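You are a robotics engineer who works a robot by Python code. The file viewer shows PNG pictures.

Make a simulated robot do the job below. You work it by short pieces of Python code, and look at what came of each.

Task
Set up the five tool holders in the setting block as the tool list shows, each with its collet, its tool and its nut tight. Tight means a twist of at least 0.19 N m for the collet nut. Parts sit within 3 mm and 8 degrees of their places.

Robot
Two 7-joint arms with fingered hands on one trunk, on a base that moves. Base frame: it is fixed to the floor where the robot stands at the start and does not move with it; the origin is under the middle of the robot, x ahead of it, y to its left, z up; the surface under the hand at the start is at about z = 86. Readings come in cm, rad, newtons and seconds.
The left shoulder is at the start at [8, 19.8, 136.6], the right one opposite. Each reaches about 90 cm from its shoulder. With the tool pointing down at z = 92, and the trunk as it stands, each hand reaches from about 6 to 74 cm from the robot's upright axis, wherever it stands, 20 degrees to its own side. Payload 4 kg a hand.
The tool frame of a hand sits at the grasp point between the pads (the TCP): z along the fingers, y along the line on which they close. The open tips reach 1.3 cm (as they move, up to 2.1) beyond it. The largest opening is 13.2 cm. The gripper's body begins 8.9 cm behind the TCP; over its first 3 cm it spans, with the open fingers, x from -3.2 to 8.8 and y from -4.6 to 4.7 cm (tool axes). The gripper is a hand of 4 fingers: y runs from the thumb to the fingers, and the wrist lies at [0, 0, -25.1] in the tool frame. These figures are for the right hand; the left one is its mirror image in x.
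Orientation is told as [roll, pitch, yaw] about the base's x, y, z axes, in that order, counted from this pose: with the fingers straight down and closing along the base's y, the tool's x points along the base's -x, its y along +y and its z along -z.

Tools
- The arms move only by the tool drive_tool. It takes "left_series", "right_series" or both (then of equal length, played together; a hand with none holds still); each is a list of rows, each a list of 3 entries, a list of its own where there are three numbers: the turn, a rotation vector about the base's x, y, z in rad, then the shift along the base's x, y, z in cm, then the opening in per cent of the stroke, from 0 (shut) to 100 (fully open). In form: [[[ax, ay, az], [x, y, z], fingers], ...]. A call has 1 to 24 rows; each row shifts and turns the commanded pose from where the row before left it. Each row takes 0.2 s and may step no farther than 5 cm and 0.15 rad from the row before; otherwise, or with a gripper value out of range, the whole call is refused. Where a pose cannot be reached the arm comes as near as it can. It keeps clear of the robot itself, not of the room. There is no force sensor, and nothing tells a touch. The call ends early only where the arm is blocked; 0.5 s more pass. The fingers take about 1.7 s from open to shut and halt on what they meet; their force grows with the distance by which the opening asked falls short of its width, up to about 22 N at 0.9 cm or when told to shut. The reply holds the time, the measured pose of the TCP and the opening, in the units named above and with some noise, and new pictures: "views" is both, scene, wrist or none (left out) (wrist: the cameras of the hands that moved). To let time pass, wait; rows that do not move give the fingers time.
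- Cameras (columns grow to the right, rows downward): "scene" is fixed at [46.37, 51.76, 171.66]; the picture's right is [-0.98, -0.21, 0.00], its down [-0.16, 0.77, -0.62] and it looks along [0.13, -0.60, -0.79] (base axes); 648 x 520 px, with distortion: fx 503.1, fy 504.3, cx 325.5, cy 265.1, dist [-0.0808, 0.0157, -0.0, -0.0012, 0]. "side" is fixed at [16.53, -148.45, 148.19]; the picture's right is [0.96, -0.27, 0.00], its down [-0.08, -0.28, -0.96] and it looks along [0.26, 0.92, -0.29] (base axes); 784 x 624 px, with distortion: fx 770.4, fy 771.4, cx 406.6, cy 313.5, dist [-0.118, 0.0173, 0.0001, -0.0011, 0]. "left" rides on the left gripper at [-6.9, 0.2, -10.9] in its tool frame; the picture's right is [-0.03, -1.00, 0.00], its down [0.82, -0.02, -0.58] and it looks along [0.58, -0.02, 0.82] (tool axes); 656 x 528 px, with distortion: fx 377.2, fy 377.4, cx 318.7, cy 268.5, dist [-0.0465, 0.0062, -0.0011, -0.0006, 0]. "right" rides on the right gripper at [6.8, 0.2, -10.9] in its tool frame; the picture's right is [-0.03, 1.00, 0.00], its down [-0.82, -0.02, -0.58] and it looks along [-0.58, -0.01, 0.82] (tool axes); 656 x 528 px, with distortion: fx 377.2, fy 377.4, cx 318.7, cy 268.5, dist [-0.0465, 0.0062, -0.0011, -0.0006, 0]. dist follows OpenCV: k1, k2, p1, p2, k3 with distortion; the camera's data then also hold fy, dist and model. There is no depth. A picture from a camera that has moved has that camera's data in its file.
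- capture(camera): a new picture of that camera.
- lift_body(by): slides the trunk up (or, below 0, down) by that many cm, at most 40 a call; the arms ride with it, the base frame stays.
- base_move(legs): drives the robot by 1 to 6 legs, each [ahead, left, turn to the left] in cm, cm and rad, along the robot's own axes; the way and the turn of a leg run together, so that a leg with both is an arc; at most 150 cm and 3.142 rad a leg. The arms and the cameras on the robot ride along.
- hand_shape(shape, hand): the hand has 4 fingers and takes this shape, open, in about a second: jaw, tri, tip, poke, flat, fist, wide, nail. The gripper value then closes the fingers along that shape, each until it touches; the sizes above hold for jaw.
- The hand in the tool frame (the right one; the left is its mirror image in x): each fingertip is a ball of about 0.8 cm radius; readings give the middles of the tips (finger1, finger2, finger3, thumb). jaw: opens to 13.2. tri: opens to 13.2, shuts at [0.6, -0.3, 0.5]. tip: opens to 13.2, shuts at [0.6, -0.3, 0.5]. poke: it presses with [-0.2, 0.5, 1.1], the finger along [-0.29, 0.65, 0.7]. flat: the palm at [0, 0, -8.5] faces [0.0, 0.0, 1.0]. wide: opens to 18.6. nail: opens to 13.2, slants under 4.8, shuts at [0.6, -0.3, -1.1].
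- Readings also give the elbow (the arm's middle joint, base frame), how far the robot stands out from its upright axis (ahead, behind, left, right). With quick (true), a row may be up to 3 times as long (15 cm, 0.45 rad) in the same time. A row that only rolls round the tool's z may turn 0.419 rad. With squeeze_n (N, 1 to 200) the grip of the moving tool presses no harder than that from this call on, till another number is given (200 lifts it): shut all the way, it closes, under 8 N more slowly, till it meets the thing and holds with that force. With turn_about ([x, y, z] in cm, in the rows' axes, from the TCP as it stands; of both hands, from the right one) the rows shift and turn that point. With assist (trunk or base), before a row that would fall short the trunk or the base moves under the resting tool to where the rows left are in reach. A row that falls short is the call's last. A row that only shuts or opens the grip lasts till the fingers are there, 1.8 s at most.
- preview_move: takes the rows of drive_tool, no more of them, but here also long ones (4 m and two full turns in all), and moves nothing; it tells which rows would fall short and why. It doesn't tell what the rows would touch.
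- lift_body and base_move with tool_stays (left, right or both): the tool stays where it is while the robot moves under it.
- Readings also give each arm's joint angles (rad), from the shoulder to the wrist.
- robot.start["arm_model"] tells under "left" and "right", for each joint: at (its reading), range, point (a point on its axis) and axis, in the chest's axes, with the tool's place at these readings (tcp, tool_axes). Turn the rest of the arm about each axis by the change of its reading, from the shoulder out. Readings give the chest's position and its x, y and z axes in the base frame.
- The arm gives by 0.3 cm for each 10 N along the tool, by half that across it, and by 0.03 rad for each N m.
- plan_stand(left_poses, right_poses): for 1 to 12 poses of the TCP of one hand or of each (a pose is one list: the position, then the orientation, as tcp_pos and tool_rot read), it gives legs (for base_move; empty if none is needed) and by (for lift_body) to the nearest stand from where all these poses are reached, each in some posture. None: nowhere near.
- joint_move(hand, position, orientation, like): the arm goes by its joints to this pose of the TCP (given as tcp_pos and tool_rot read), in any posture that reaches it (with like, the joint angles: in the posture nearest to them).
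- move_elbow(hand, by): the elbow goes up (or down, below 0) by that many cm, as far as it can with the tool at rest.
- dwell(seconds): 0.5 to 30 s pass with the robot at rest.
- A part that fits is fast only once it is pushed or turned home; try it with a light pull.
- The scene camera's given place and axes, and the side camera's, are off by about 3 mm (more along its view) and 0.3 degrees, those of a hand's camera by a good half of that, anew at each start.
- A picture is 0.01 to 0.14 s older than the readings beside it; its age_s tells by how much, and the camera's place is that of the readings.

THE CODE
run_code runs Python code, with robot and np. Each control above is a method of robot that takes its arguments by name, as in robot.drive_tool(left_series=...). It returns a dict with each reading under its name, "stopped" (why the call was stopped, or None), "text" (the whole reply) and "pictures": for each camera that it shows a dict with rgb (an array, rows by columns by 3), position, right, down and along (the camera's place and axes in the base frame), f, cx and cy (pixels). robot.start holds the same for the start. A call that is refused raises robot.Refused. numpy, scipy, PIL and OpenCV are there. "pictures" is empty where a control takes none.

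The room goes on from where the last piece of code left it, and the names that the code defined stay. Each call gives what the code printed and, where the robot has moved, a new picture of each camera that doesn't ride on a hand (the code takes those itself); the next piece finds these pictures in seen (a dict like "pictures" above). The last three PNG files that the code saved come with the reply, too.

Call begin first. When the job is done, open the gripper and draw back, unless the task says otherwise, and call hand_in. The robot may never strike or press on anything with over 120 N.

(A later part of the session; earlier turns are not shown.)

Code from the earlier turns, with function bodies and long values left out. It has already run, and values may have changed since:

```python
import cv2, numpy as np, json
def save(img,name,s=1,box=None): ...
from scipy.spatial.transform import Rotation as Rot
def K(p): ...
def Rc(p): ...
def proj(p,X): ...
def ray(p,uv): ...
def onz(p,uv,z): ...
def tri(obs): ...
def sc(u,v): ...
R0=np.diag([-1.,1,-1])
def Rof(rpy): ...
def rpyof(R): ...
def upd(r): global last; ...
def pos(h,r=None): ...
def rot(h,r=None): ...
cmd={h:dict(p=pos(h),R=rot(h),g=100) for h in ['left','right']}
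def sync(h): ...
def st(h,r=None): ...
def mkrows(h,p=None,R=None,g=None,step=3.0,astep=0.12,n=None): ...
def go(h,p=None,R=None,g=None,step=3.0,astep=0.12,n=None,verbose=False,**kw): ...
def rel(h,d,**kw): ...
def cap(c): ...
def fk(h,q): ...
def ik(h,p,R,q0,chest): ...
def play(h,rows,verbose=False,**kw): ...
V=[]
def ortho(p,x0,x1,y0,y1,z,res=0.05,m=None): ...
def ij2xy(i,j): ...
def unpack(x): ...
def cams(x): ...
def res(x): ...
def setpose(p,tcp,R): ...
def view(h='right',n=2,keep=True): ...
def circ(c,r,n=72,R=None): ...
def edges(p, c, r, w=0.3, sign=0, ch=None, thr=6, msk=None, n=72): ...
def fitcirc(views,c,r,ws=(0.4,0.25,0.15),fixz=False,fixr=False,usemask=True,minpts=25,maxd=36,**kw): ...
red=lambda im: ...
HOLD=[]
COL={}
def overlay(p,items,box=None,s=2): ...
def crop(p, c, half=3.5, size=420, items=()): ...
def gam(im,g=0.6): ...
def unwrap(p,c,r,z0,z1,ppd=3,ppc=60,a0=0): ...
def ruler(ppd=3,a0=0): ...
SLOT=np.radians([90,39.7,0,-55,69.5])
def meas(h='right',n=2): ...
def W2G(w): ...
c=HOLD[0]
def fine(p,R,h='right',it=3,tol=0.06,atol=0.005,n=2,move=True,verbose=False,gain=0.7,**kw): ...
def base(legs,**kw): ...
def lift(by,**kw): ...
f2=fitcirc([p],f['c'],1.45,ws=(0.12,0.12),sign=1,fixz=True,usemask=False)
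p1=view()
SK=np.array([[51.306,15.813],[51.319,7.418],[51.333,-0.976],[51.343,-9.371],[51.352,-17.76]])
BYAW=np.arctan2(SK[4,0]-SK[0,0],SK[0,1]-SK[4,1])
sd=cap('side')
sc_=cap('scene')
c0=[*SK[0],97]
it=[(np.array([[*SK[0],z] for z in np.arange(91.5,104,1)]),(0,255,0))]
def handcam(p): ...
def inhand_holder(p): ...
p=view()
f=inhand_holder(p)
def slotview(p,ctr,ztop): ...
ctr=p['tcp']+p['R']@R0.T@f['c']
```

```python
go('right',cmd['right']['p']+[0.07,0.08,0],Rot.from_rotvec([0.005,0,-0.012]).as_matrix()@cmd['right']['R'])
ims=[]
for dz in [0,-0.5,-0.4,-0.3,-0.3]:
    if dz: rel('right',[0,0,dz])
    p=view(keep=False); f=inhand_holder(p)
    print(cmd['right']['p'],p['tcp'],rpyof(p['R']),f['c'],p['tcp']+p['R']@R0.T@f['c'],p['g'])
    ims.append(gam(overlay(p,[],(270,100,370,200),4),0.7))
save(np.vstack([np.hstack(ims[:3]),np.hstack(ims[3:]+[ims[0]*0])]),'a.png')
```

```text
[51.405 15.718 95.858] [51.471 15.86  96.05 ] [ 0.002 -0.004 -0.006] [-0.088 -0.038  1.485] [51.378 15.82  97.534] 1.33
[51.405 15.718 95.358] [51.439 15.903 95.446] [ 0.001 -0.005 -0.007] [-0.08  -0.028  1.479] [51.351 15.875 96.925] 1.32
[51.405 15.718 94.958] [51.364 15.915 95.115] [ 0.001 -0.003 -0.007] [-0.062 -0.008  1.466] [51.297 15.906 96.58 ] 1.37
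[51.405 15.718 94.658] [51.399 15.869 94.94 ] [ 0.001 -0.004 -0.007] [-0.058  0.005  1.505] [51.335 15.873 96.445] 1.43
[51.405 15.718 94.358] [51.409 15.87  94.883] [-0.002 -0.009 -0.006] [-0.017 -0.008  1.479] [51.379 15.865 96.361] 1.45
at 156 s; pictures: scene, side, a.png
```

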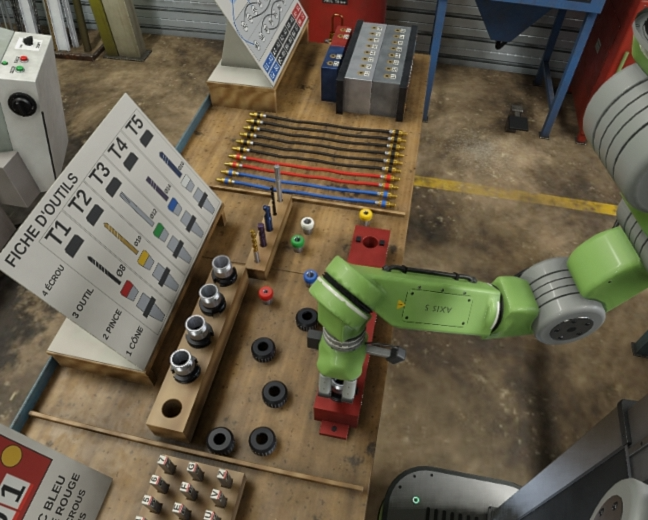

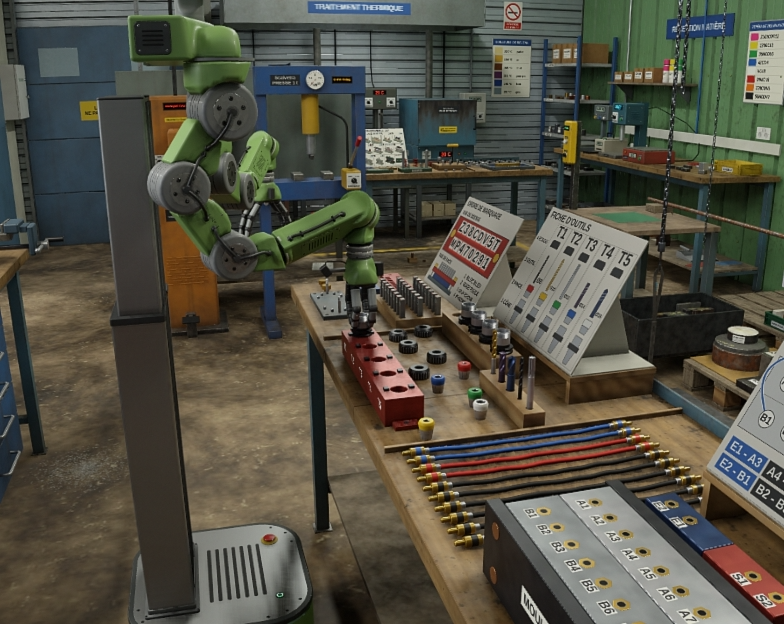

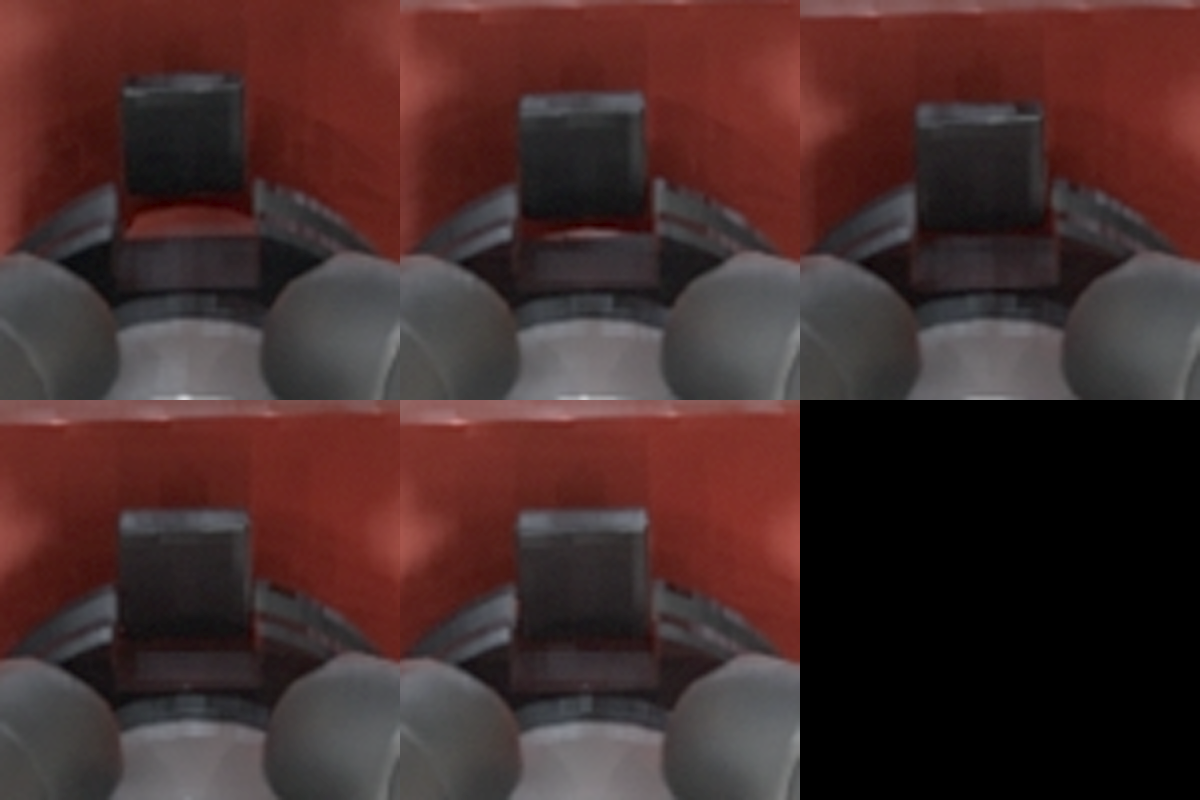

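```python
rel('right',[0,0,0.3])
go('right',g=W2G(3.4))
rel('right',[0,0,6],step=1.5)
p=view()
f=fitcirc([p],[*SK[0],96.4],1.45,ws=(0.2,0.12,0.1),sign=1,fixr=True,usemask=False); print(f)
go('right',[54,10,102],[0,0,1.2]); p2=view()
f=fitcirc([p,p2],[*SK[0],96.4],1.45,ws=(0.2,0.12,0.1),sign=1,usemask=False); print(f)
save(np.hstack([gam(crop(q,[*SK[0],93.5],4.5,600)) for q in (p,p2)]),'a.png')
```

```text
{'c': array([51.281, 15.876, 96.474]), 'r': np.float64(1.45), 'nv': 1, 'med': np.float64(0.004)}
{'c': array([51.344, 15.87 , 96.32 ]), 'r': np.float64(1.467), 'nv': 2, 'med': np.float64(0.007)}
at 165 s; pictures: scene, side, a.png
```

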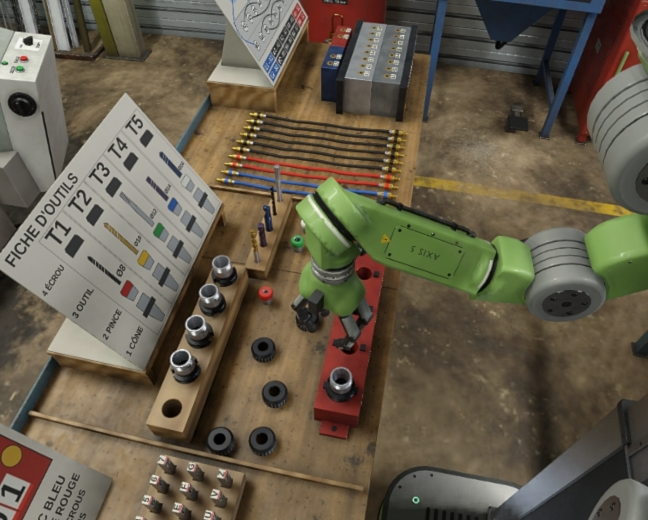

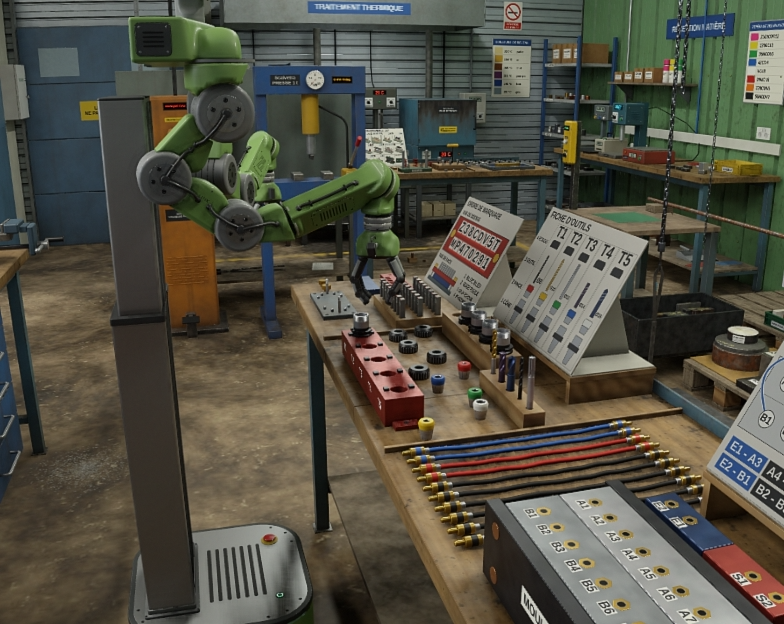

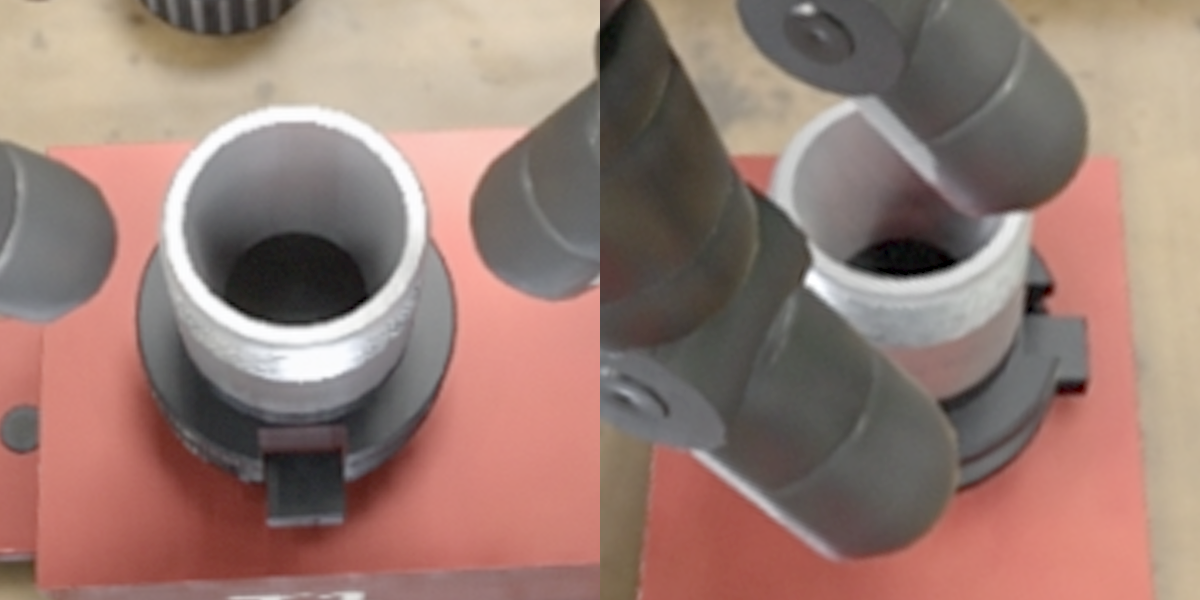

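```python
def prev(h,poses):
    p=cmd[h]['p'].copy(); R=cmd[h]['R'].copy(); rows=[]
    for pp,rr in poses:
        R2=Rof(rr) if np.shape(rr)==(3,) else rr
        rows.append([Rot.from_matrix(R2@R.T).as_rotvec().tolist(),(np.array(pp)-p).tolist(),cmd[h]['g']]); p=np.array(pp,float); R=R2
    r=robot.preview_move(**{h+'_series':rows}); print(r['text']); return r
def pick_holder(i):
    c=HOLD[i]; yaw=SLOT[i]
    go('right',[c[0]-3,c[1],101.5],[0,0,yaw],g=W2G(3.4))
    fine([c[0],c[1],99.0],[0,0,yaw],it=1)
    go('right',cmd['right']['p']+[0,0,-4.2],step=1.4)
    fine([c[0],c[1],94.8],[0,0,yaw],move=False)
    go('right',g=0,squeeze_n=12)
    rel('right',[0,0,2],step=0.7)
    rel('right',[0,0,5.5],step=1.4)
    p=view(keep=False); f=inhand_holder(p); print('held',p['g'],f)
    return p
def hover_holder(i):
    go('right',[64,(SK[i][1]+HOLD[i][1])/2,102.5],[0,0,SLOT[i]/2],step=2.5)
    go('right',[58,SK[i][1],102.5],[0,0,BYAW],step=2.5)
    fine([*SK[i],102.0],[0,0,BYAW],step=2.5,it=1)
    go('right',cmd['right']['p']+[0,0,-6],step=1.2)
    p=view(keep=False); f=inhand_holder(p); o=f['c']
    fine([SK[i][0]-o[0],SK[i][1]-o[1],96.0],[0,0,BYAW],move=False,it=2)
    p=view(keep=False); f=inhand_holder(p); ctr=p['tcp']+p['R']@R0.T@f['c']; print(f,ctr,SK[i])
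    a=gam(overlay(p,[],(270,100,370,180),6),0.7); b=slotview(p,ctr,ctr[2])
    save(np.hstack([a,b[:480]]),'a.png')
prev('right',[([75,18,101.5],[0,0,SLOT[1]]),([78.3,18,94.8],[0,0,SLOT[1]]),([78.3,18,102.5],[0,0,SLOT[1]]),([58,7.4,102.5],[0,0,0]),([51.3,7.4,102],[0,0,0]),([51.3,7.4,94.5],[0,0,0])])
```

```text
every row is in reach
right fingertips at the last pose, as now bent (base frame): [[49.6, 10.1, 94.0], [53.2, 10.2, 94.1], [53.2, 5.1, 94.1], [49.6, 5.1, 94.1]]
at 165 s; pictures: scene, side
```

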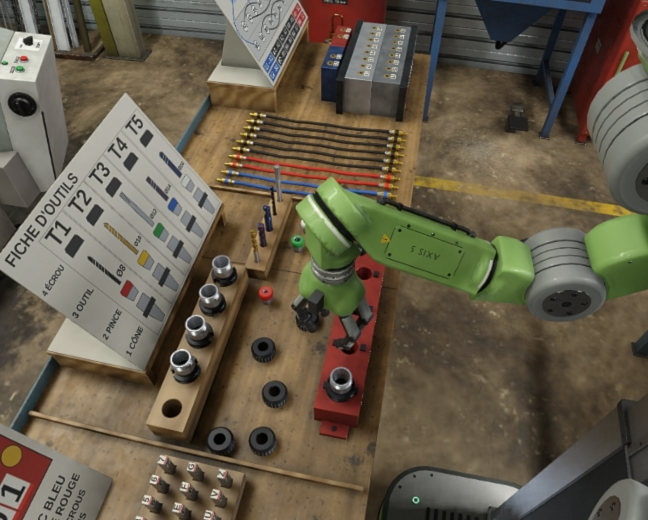

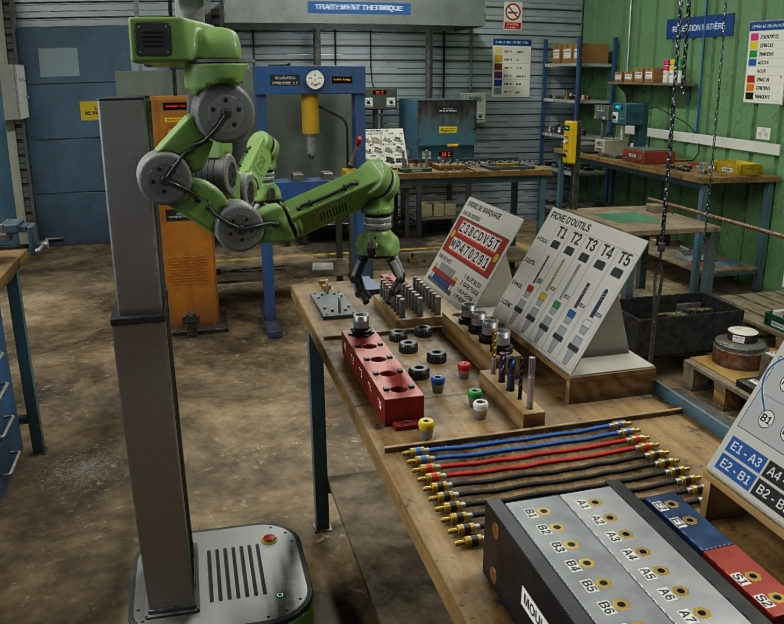

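```python
q=handcam(V[22])
def onx(p,uv,x):
    d=ray(p,uv)[0]; t=(x-p['position'][0])/d[0]; return p['position']+d*t
print('tips proj',proj(q,[[-1.8,2.5,-0.5],[1.8,2.5,-0.5]])*2)
for w in [0.8,0.9,1.0,1.1]:
    print(w,'distal near',onx(q,(920/2,364/2),-1.8-w),'distal far',onx(q,(877/2,574/2),1.8-w),'mid near',onx(q,(1108/2,478/2),-1.8-w-0.1))
```

```text
tips proj [[787.924 378.088]
 [770.512 556.228]]
0.8 distal near [-2.6    4.065  0.921] distal far [1.    3.978 1.115] mid near [-2.7    5.013  4.254]
0.9 distal near [-2.7    3.972  1.161] distal far [0.9   3.929 1.241] mid near [-2.8    4.894  4.418]
1.0 distal near [-2.8    3.879  1.401] distal far [0.8   3.88  1.368] mid near [-2.9    4.776  4.582]
1.1 distal near [-2.9    3.786  1.641] distal far [0.7   3.832 1.494] mid near [-3.     4.657  4.746]
at 165 s; pictures: none, as the robot has not moved
```

```python
def hover_holder(i,j):
    go('right',[64,(SK[i][1]+HOLD[j][1])/2,102.5],[0,0,SLOT[j]/2],step=2.5)
    go('right',[58,SK[i][1],102.5],[0,0,BYAW],step=2.5)
    fine([*SK[i],102.0],[0,0,BYAW],step=2.5,it=1)
    go('right',cmd['right']['p']+[0,0,-6],step=1.2)
    p=view(keep=False); f=inhand_holder(p); o=f['c']
    fine([SK[i][0]-o[0],SK[i][1]-o[1],96.0],[0,0,BYAW],move=False,it=2)
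    p=view(keep=False); f=inhand_holder(p); ctr=p['tcp']+p['R']@R0.T@f['c']; print(f,ctr,SK[i])
    a=gam(overlay(p,[],(270,100,370,180),6),0.7); b=slotview(p,ctr,ctr[2])
    save(np.hstack([a,b[:480]]),'a.png')
p=pick_holder(2)
save(p,'b.png')
assert 1.0<p['g']<1.8
hover_holder(1,2)
```

```text
fine 1 [-0.066 -0.148 -0.101] [-0.001 -0.    -0.   ]
  fine 1 [0.054 0.021 0.062] [-0.    -0.001 -0.   ]
held 1.08 {'c': array([ 0.056, -0.008,  1.518]), 'r': np.float64(1.45), 'nv': 1, 'med': np.float64(0.004)}
  fine 1 [-0.033 -0.084 -0.011] [-0.001 -0.001  0.   ]
  fine 2 [ 0.025 -0.022 -0.005] [-0.    -0.001  0.   ]
{'c': array([ 0.049, -0.015,  1.504]), 'r': np.float64(1.45), 'nv': 1, 'med': np.float64(0.004)} [51.294  7.44  97.509] [51.319  7.418]
at 197 s; pictures: scene, side, b.png, a.png
```

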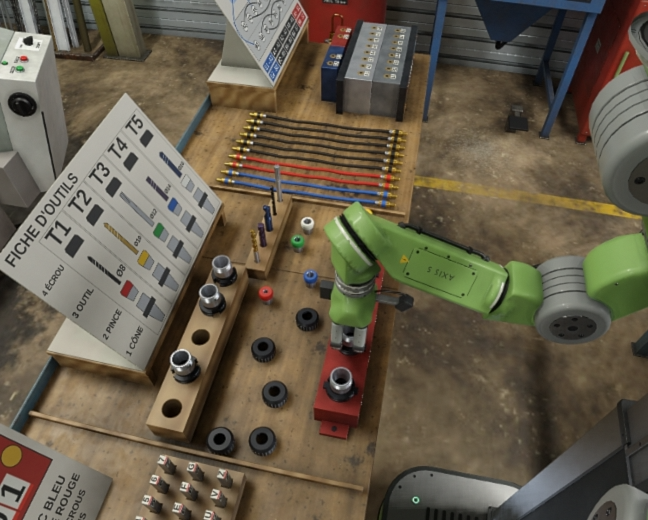

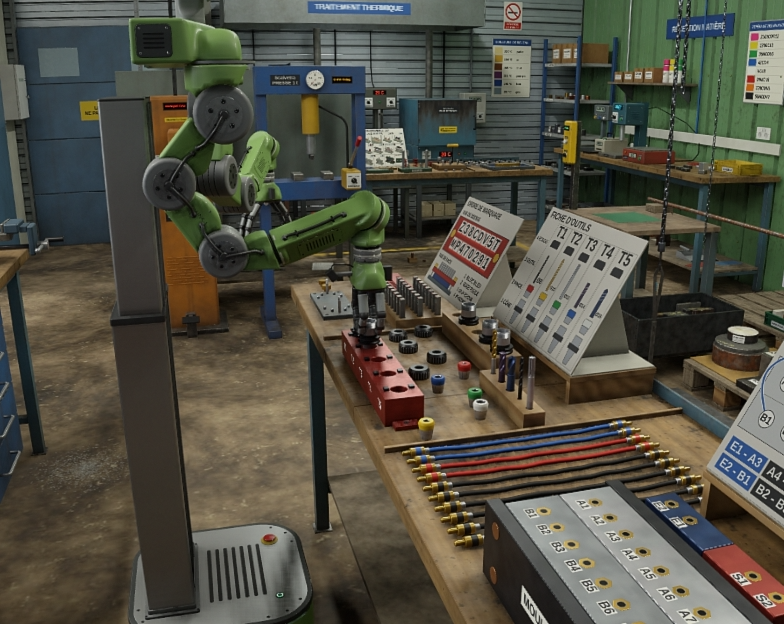

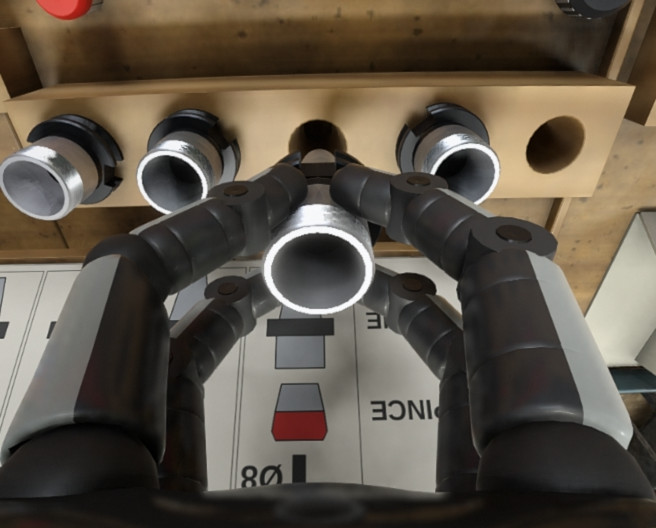

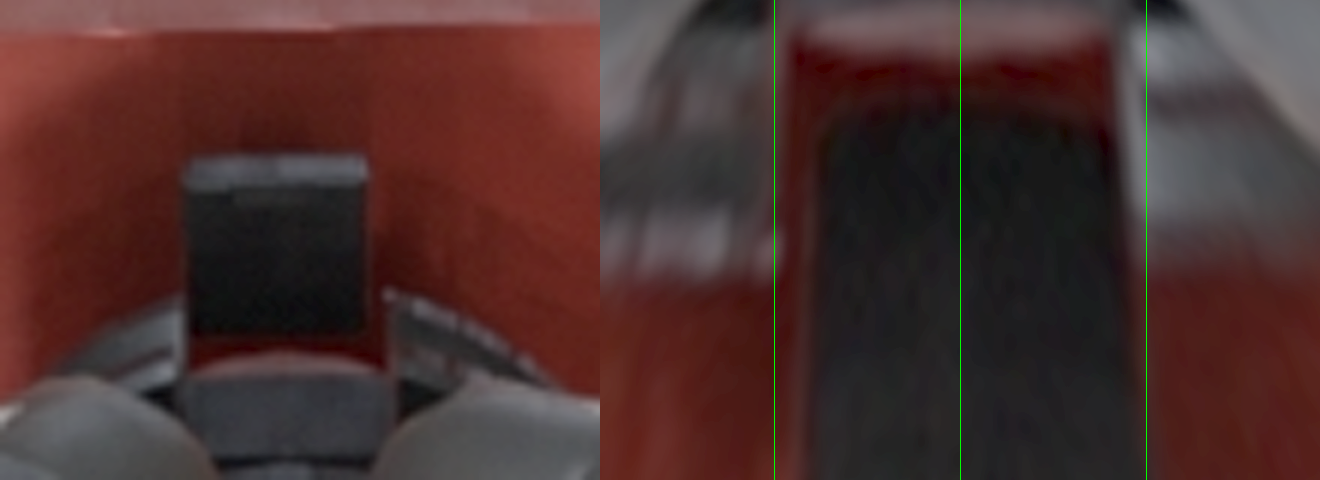

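```python
def seat_holder(i,dy=0,dyaw=0):
    go('right',cmd['right']['p']+[0,dy,0],Rot.from_rotvec([0,0,dyaw]).as_matrix()@cmd['right']['R'])
    ims=[]
    for dz in [-0.5,-0.5,-0.4]:
        rel('right',[0,0,dz])
        p=view(keep=False,n=1); f=inhand_holder(p); ctr=p['tcp']+p['R']@R0.T@f['c']
        print(cmd['right']['p'],p['tcp'],f['c'],ctr,p['g'])
        ims.append(gam(overlay(p,[],(270,100,370,200),4),0.7))
    save(np.hstack(ims),'a.png')
    assert ctr[2]<96.58,'not seated'
    rel('right',[0,0,0.25])
    go('right',g=W2G(3.2))
    rel('right',[0,0,6.5],step=1.5)
    p=view()
    f=fitcirc([p],[*SK[i],96.4],1.45,ws=(0.2,0.12,0.1),sign=1,fixr=True,usemask=False); print('placed',f)
    save(gam(crop(p,[*SK[i],93.5],4.5,500)),'b.png')
seat_holder(1,-0.02,0.012)
prev('right',[([75,18,101.5],[0,0,SLOT[1]]),([78.3,18,94.8],[0,0,SLOT[1]]),([78.3,18,102.5],[0,0,SLOT[1]]),([58,-1,102.5],[0,0,0]),([51.3,-1,102],[0,0,0]),([51.3,-1,94.5],[0,0,0])]);
```

```text
[51.085  7.284 95.346] [51.267  7.395 95.511] [ 0.042 -0.012  1.513] [51.3    7.393 97.024] 1.16
[51.085  7.284 94.846] [51.183  7.408 95.133] [ 0.044 -0.01   1.511] [51.217  7.406 96.644] 1.16
[51.085  7.284 94.446] [51.218  7.457 94.879] [ 0.092 -0.023  1.523] [51.298  7.444 96.403] 1.15
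placed {'c': array([51.304,  7.534, 96.408]), 'r': np.float64(1.45), 'nv': 1, 'med': np.float64(0.004)}
every row is in reach
right fingertips at the last pose, as now bent (base frame): [[49.6, 1.6, 94.1], [53.2, 1.6, 94.1], [53.2, -3.2, 94.2], [49.6, -3.2, 94.1]]
at 206 s; pictures: scene, side, a.png, b.png
```

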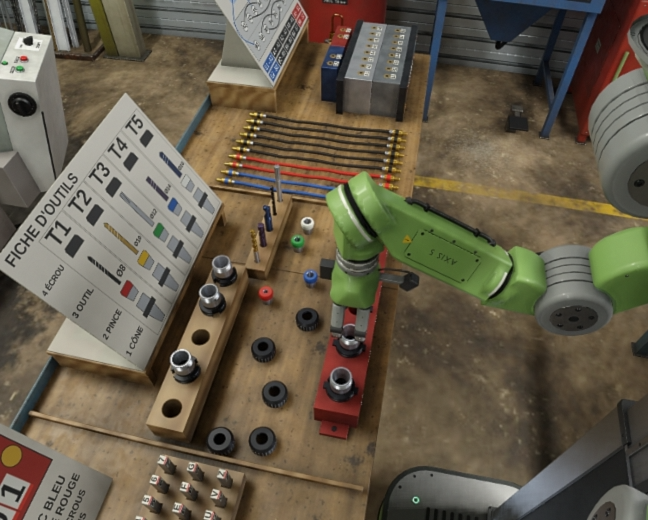

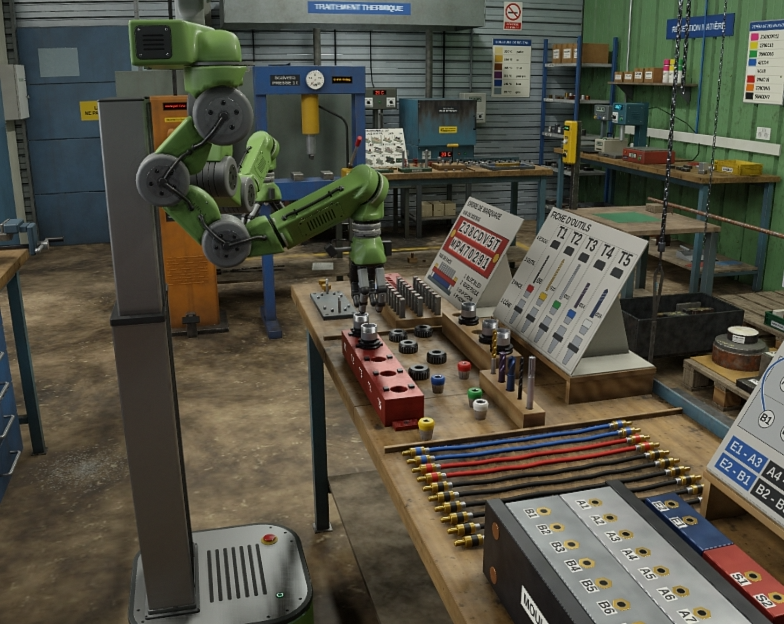

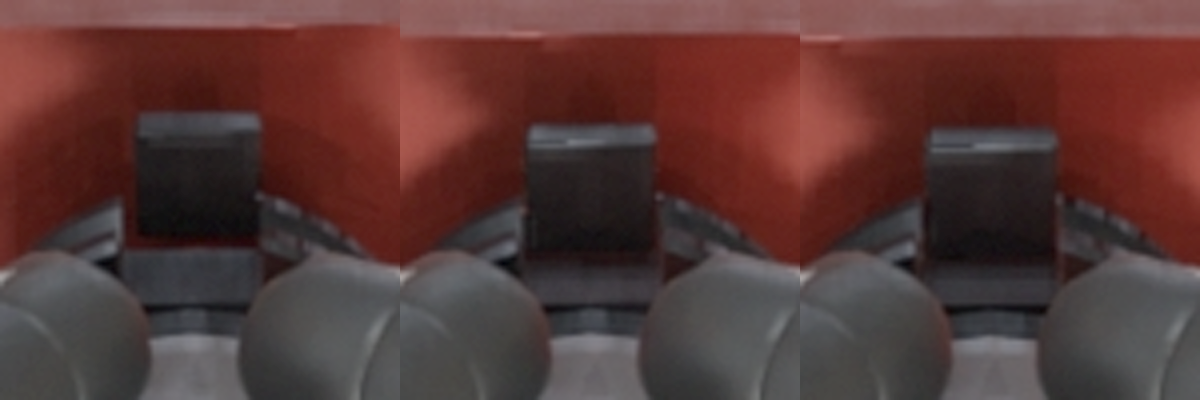

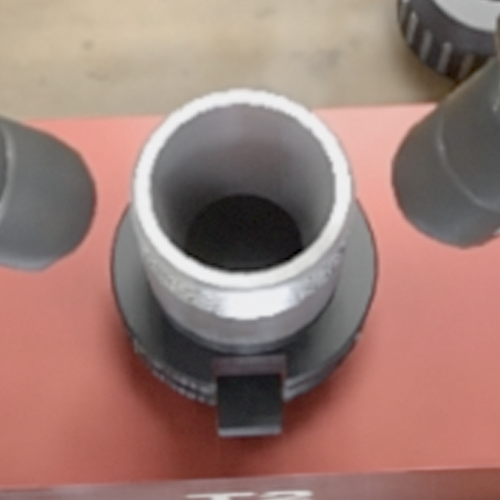

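```python
p=pick_holder(1)
assert 0.9<p['g']<1.8
hover_holder(2,1)
```

```text
fine 1 [-0.103 -0.033  0.139] [ 0.004 -0.006  0.002]
  fine 1 [-0.035  0.025  0.037] [-0.004 -0.001  0.001]
held 1.51 {'c': array([-0.046, -0.022,  1.505]), 'r': np.float64(1.45), 'nv': 1, 'med': np.float64(0.005)}
STOPPED/SHORT None
time_s: 226.8
left_tcp_pos: [36.91, 83.81, 103.71]
left_tool_rot: [0.007, 0.0, 2.0]
left_grip_width: 13.17
left_shape: jaw
left_fingertips: [[-1.75, 7.37, 0.52], [1.81, 7.44, 0.5], [1.77, -7.42, 0.48], [-1.81, -7.44, 0.51]]
left_joint angles: [1.206, -0.311, 1.297, 1.052, 1.911, 2.784, -2.004]
left_elbow: [26.47, 56.62, 118.67]
right_tcp_pos: [52.49, -0.83, 102.24]
right_tool_rot: [0.0, -0.002, 0.002]
right_grip_width: 1.5
right_shape: jaw
right_fingertips: [[1.79, 1.37, 0.34], [-1.82, 1.12, 0.43], [-1.78, -1.31, 0.4], [1.88, -1.36, 0.39]]
right_joint angles: [0.264, -0.719, 1.372, 1.384, 1.939, 2.761, 0.096]
right_elbow: [24.34, 6.56, 116.85]
right hand out of reach, approached as far as the arm can: row 3 (row 3: the arm would meet the robot's body; short by 1.0 cm and 0.0 rad)
right joints allow a turn about the tool's z of: [2.967, 0.0]
trunk travel left (down, up): [-81.7, 2.3]
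robot x, y, heading: [14.51, 26.83, -0.005]
stands out: [43.0, 27.5, 65.9, 33.6]
chest position: [14.69, 27.01, 140.77]
chest axes: [[1.0, -0.0036, -0.0014], [0.0036, 1.0, -0.0005], [0.0014, 0.0004, 1.0]]
Traceback (most recent call last):
  File "code29", line 5, in hover_holder
    fine([*SK[i],102.0],[0,0,BYAW],step=2.5,it=1)
    ~~~~^^^^^^^^^^^^^^^^^^^^^^^^^^^^^^^^^^^^^^^^^
  File "code20", line 4, in fine
    if move: go(h,p,R,**kw)
             ~~^^^^^^^^^^^^
  File "code3", line 38, in go
    return play(h,rows,verbose,**kw)
  File "code5", line 12, in play
    raise RuntimeError('move cut short')
RuntimeError: move cut short
at 227 s; pictures: scene, side
```

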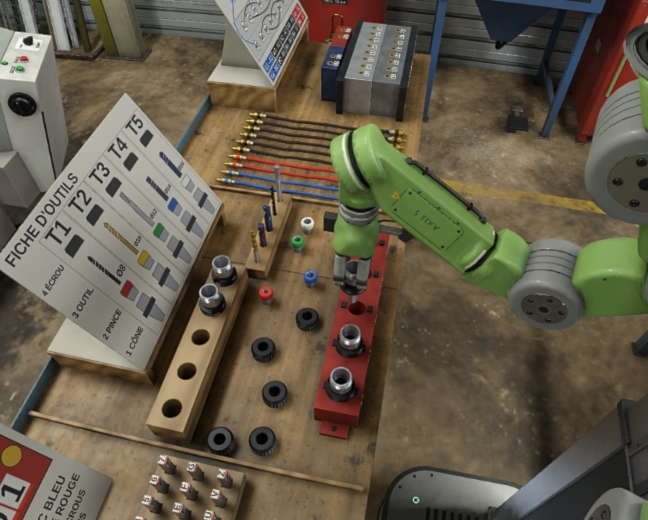

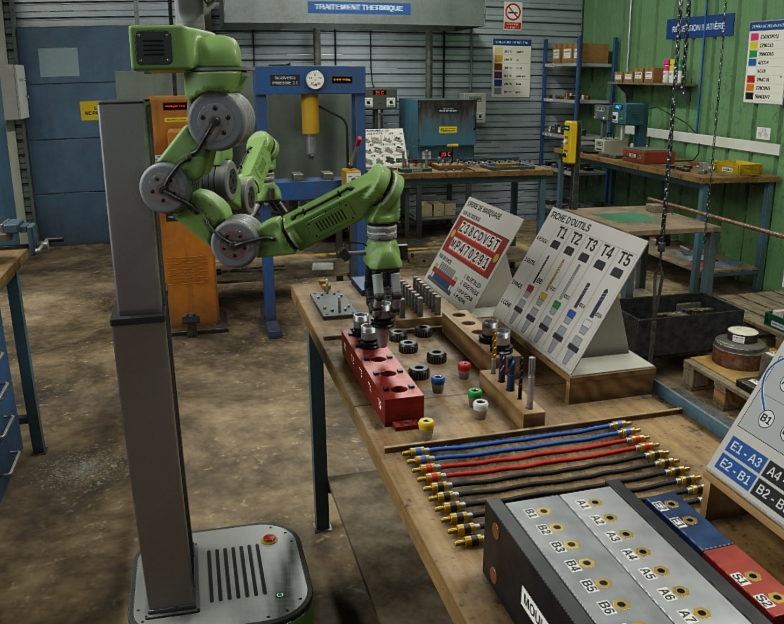

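```python
go('right',[57,-1,103.5])
base([[-0.5,-19,0]])
def hover2(i):
    go('right',[58,SK[i][1],102.5],[0,0,BYAW],step=2.5)
    fine([*SK[i],102.0],[0,0,BYAW],step=2.5,it=1)
    go('right',cmd['right']['p']+[0,0,-6],step=1.2)
    p=view(keep=False); f=inhand_holder(p); o=f['c']
    fine([SK[i][0]-o[0],SK[i][1]-o[1],96.0],[0,0,BYAW],move=False,it=2)
    p=view(keep=False); f=inhand_holder(p); ctr=p['tcp']+p['R']@R0.T@f['c']; print(f,ctr,SK[i])
    a=gam(overlay(p,[],(270,100,370,180),6),0.7); b=slotview(p,ctr,ctr[2])
    save(np.hstack([a,b[:480]]),'a.png')
hover2(2)
```

```text
base [13.81, 7.82, -0.005] [14.25, 7.96, 141.16] [56.58, -20.03, 103.46]
  fine 1 [-0.041  0.13  -0.006] [-0.001  0.001 -0.003]
  fine 2 [ 0.008 -0.026  0.076] [ 0.001 -0.001 -0.002]
{'c': array([-0.013, -0.012,  1.45 ]), 'r': np.float64(1.45), 'nv': 1, 'med': np.float64(0.006)} [51.32  -0.942 97.374] [51.333 -0.976]
at 246 s; pictures: scene, side, a.png
```

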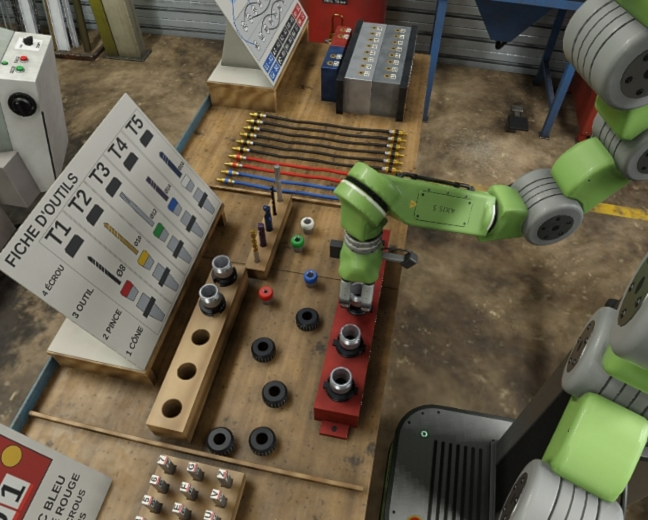

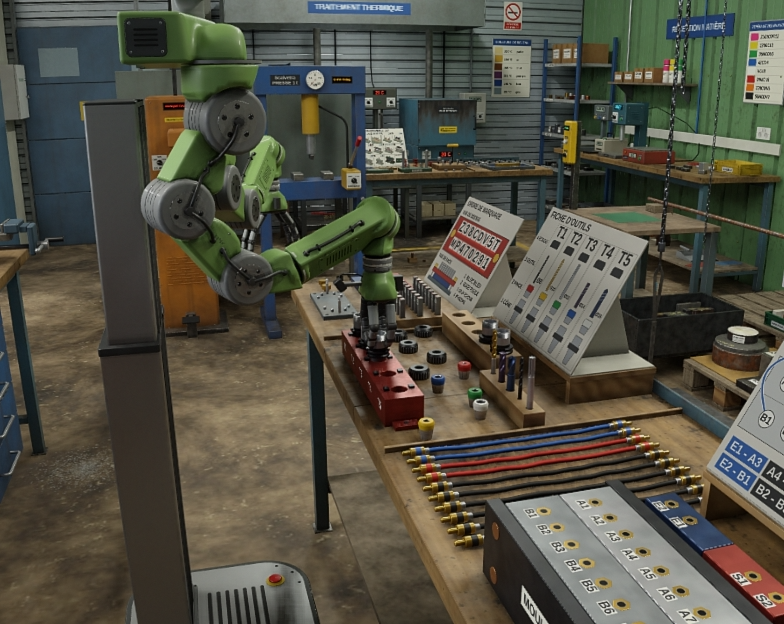

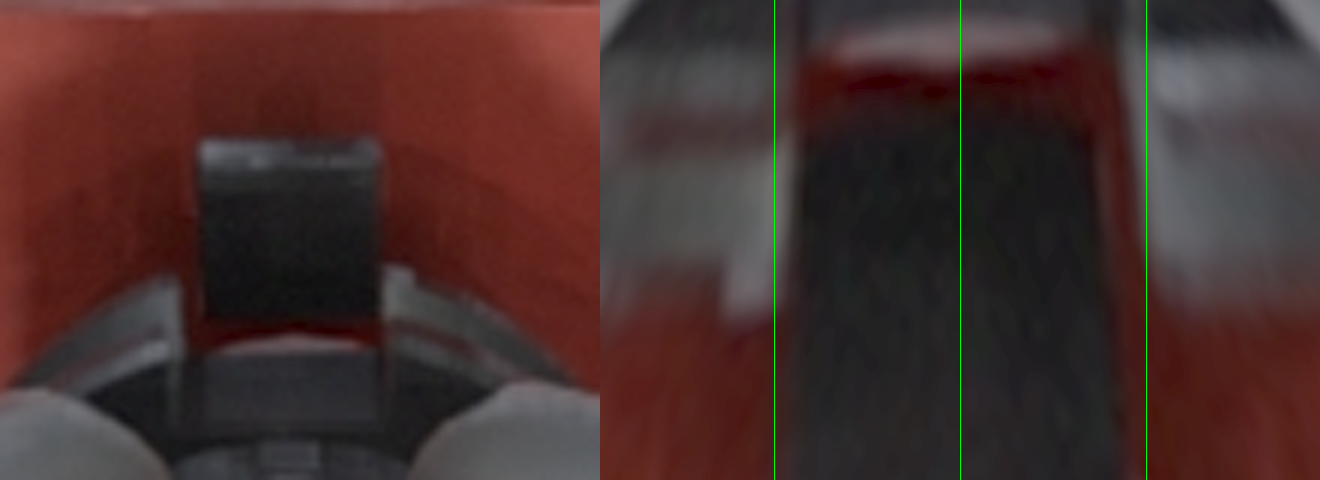

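```python
seat_holder(2,0.03,-0.005)
import shutil; shutil.copy('b.png','c.png')
p=pick_holder(3)
assert 0.9<p['g']<1.8
go('right',[66,0,102.5],[0,0,SLOT[3]/2],step=2.5)
hover2(3)
```

```text
[51.416 -0.764 95.537] [51.317 -1.007 95.597] [-0.01  -0.012  1.445] [51.3   -1.018 97.042] 1.45
[51.416 -0.764 95.037] [51.381 -0.91  95.059] [-0.023 -0.006  1.463] [51.35  -0.915 96.522] 1.46
[51.416 -0.764 94.637] [51.331 -0.838 94.982] [-0.033 -0.013  1.489] [51.287 -0.849 96.471] 1.53
placed {'c': array([51.297, -0.879, 96.53 ]), 'r': np.float64(1.45), 'nv': 1, 'med': np.float64(0.003)}
  fine 1 [-0.019  0.136  0.085] [ 0.004  0.001 -0.002]
  fine 0 [-0.045  0.026 -0.033] [ 0.003  0.001 -0.001]
held 1.27 {'c': array([-0.117,  0.026,  1.577]), 'r': np.float64(1.45), 'nv': 1, 'med': np.float64(0.003)}
  fine 1 [ 0.039  0.005 -0.095] [-0.002  0.004  0.   ]
  fine 0 [ 0.054 -0.007 -0.006] [-0.001  0.004  0.001]
{'c': array([-0.086,  0.018,  1.518]), 'r': np.float64(1.45), 'nv': 1, 'med': np.float64(0.005)} [51.284 -9.366 97.523] [51.343 -9.371]
at 281 s; pictures: scene, side, b.png, c.png, a.png
```

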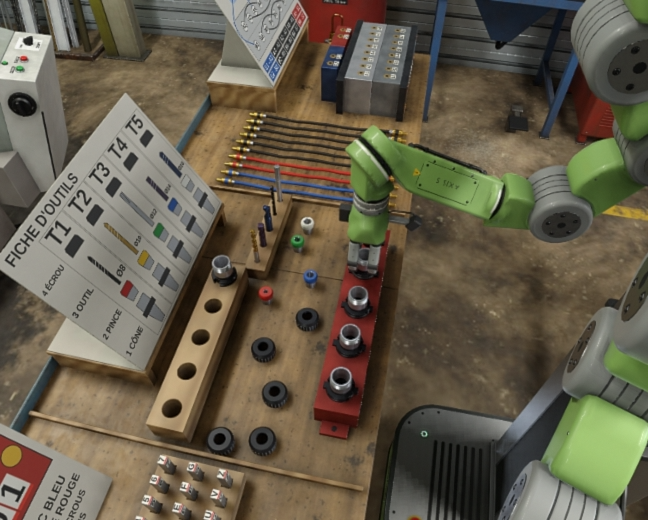

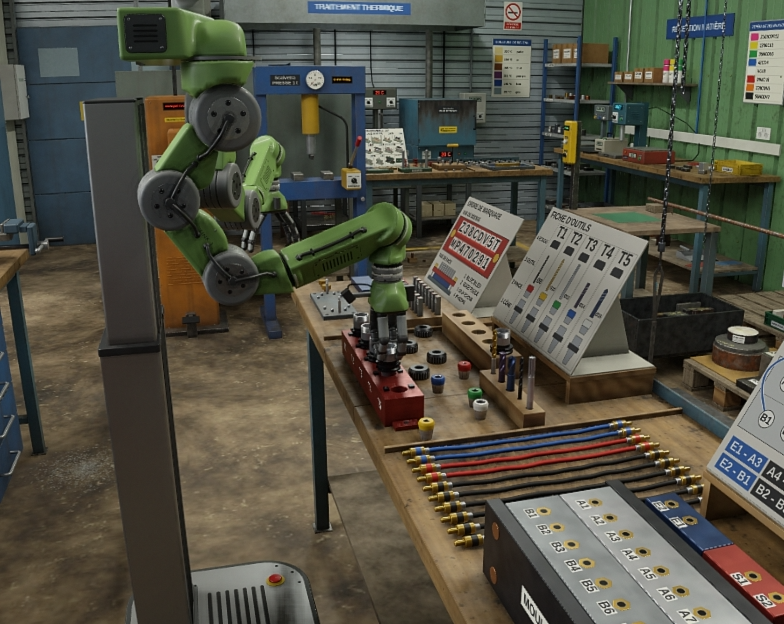

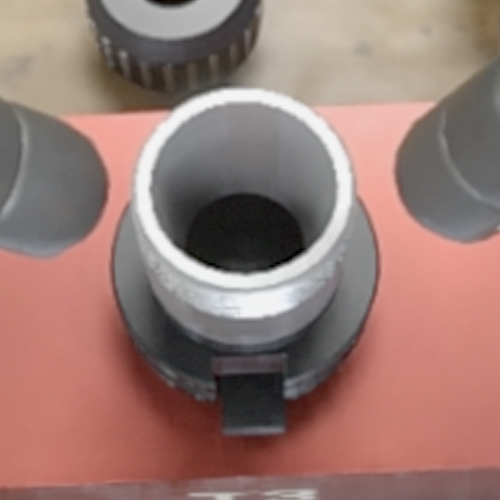

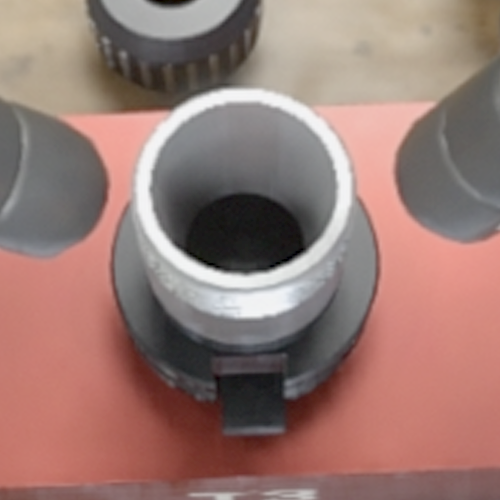

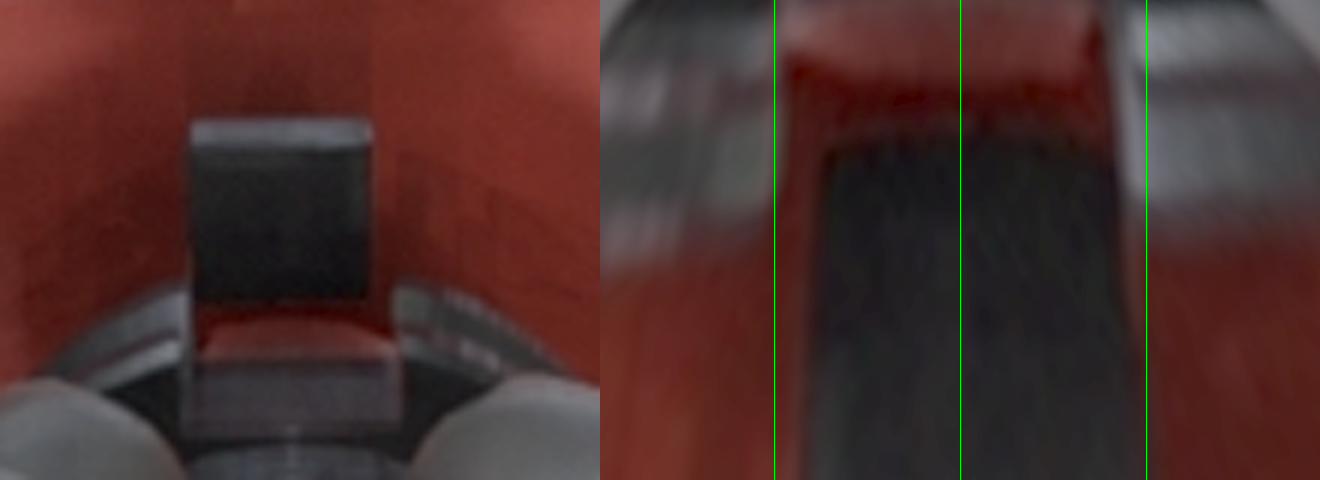

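```python
seat_holder(3,-0.02,0.016)
shutil.copy('b.png','c.png')
go('right',[58,-5,103])
base([[-0.5,-6,0]])
go('right',[66,-3,103],[0,0,0.6])
p=pick_holder(4)
assert 0.9<p['g']<1.8
go('right',[66,-3,102.5],[0,0,SLOT[4]/2],step=2.5)
hover2(4)
```

```text
[51.371 -9.182 95.514] [51.326 -9.345 95.546] [-0.078  0.017  1.504] [51.244 -9.326 97.05 ] 1.19
[51.371 -9.182 95.014] [51.338 -9.509 94.898] [-0.086  0.019  1.517] [51.249 -9.49  96.415] 1.19
[51.371 -9.182 94.614] [51.399 -9.415 94.908] [-0.042  0.025  1.529] [51.352 -9.385 96.437] 1.28
placed {'c': array([51.268, -9.417, 96.393]), 'r': np.float64(1.45), 'nv': 1, 'med': np.float64(0.004)}
base [13.51, 1.78, -0.001] [13.73, 2.07, 142.83] [57.55, -11.22, 103.03]
  fine 1 [ 0.025  0.029 -0.057] [-0.001 -0.001  0.002]
  fine 3 [ 0.005 -0.004 -0.06 ] [-0.001  0.001 -0.006]
held 1.37 {'c': array([-0.08 ,  0.006,  1.509]), 'r': np.float64(1.45), 'nv': 1, 'med': np.float64(0.004)}
  fine 1 [ 0.12   0.091 -0.045] [-0.002 -0.001  0.001]
  fine 0 [ 0.006 -0.042 -0.011] [-0.003 -0.001  0.   ]
{'c': array([-0.074,  0.021,  1.45 ]), 'r': np.float64(1.45), 'nv': 1, 'med': np.float64(0.005)} [ 51.338 -17.723  97.461] [ 51.352 -17.76 ]
at 326 s; pictures: scene, side, b.png, c.png, a.png
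```

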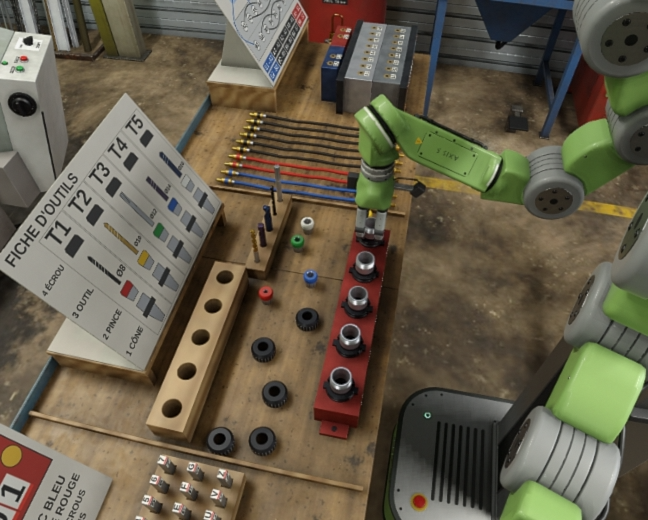

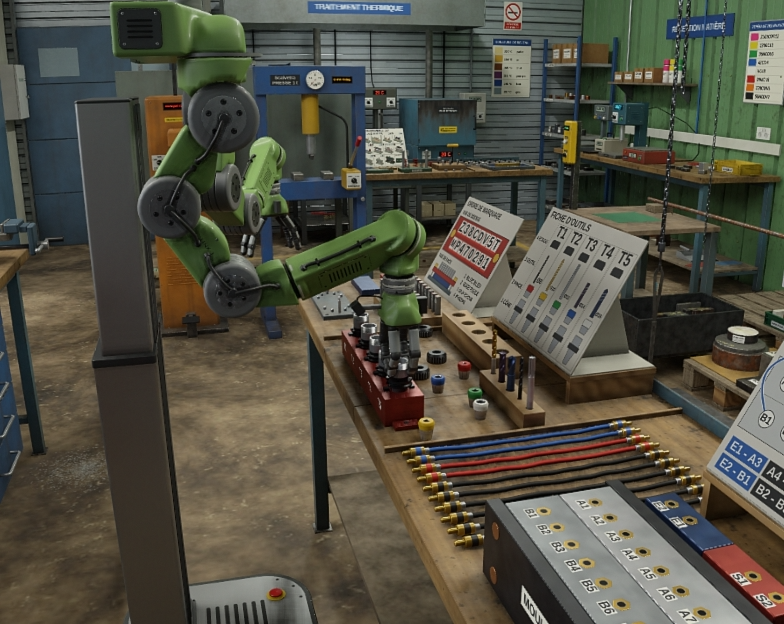

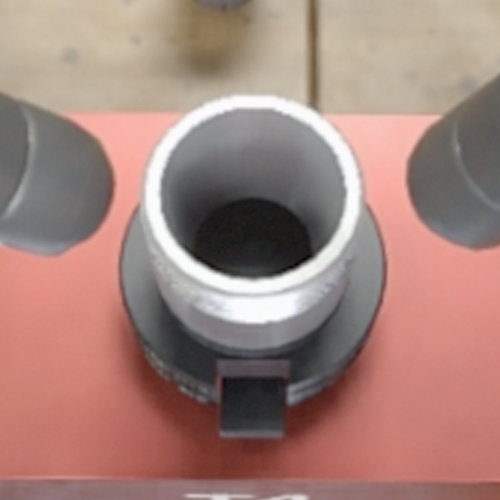

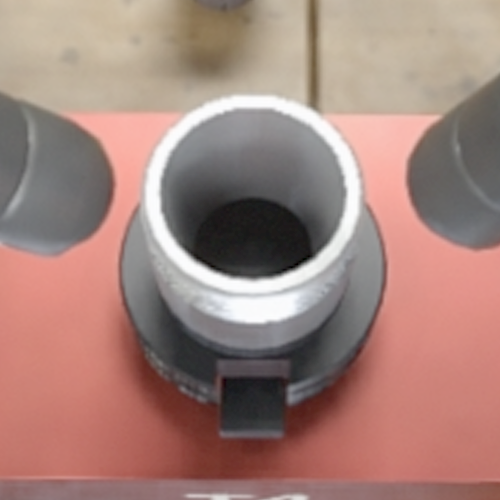

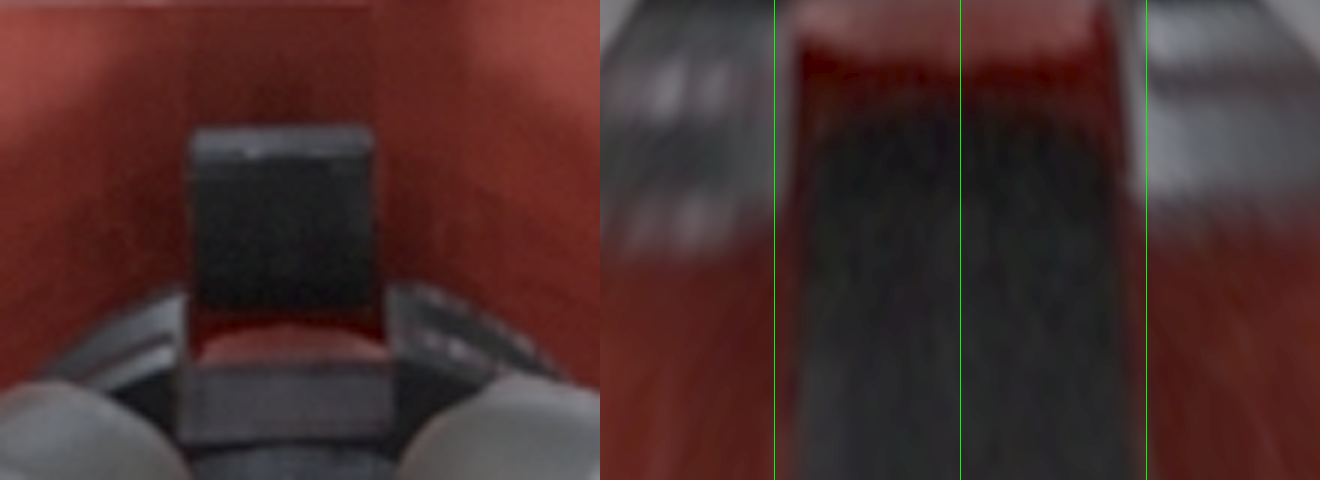

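```python
seat_holder(4,0,0.005)
go('right',[57,-15,103])
c=COL['blue']
def prof(p,c,half=3,size=600,zs=np.arange(86,90.1,0.5),rs=(1.0,1.5)):
    a=np.array(c)-p['position']; r=np.cross(a,[0,0,1.]); r/=np.linalg.norm(r)
    it=[(np.array([[c[0],c[1],z]+s_*rr*r for z in zs for s_ in(-1,1)]),col) for rr,col in zip(rs,[(0,255,255),(255,0,255)])]
    return crop(p,[c[0],c[1],np.mean(zs)],half,size,it)
save(np.hstack([prof(V[0],COL['red'],size=440),prof(V[1],COL['red'],size=440),prof(V[10],COL['red'],size=440)]),'c.png')
```

```text
[ 51.47  -17.647  95.425] [ 51.318 -17.676  95.395] [-0.069  0.032  1.448] [ 51.252 -17.646  96.843] 1.27
[ 51.47  -17.647  94.925] [ 51.346 -17.8    95.096] [-0.03   0.046  1.435] [ 51.317 -17.757  96.531] 1.32
[ 51.47  -17.647  94.525] [ 51.303 -17.729  94.955] [-0.02   0.027  1.473] [ 51.279 -17.702  96.428] 1.32
placed {'c': array([ 51.367, -17.735,  96.399]), 'r': np.float64(1.45), 'nv': 1, 'med': np.float64(0.004)}
at 337 s; pictures: scene, side, a.png, b.png, c.png
```

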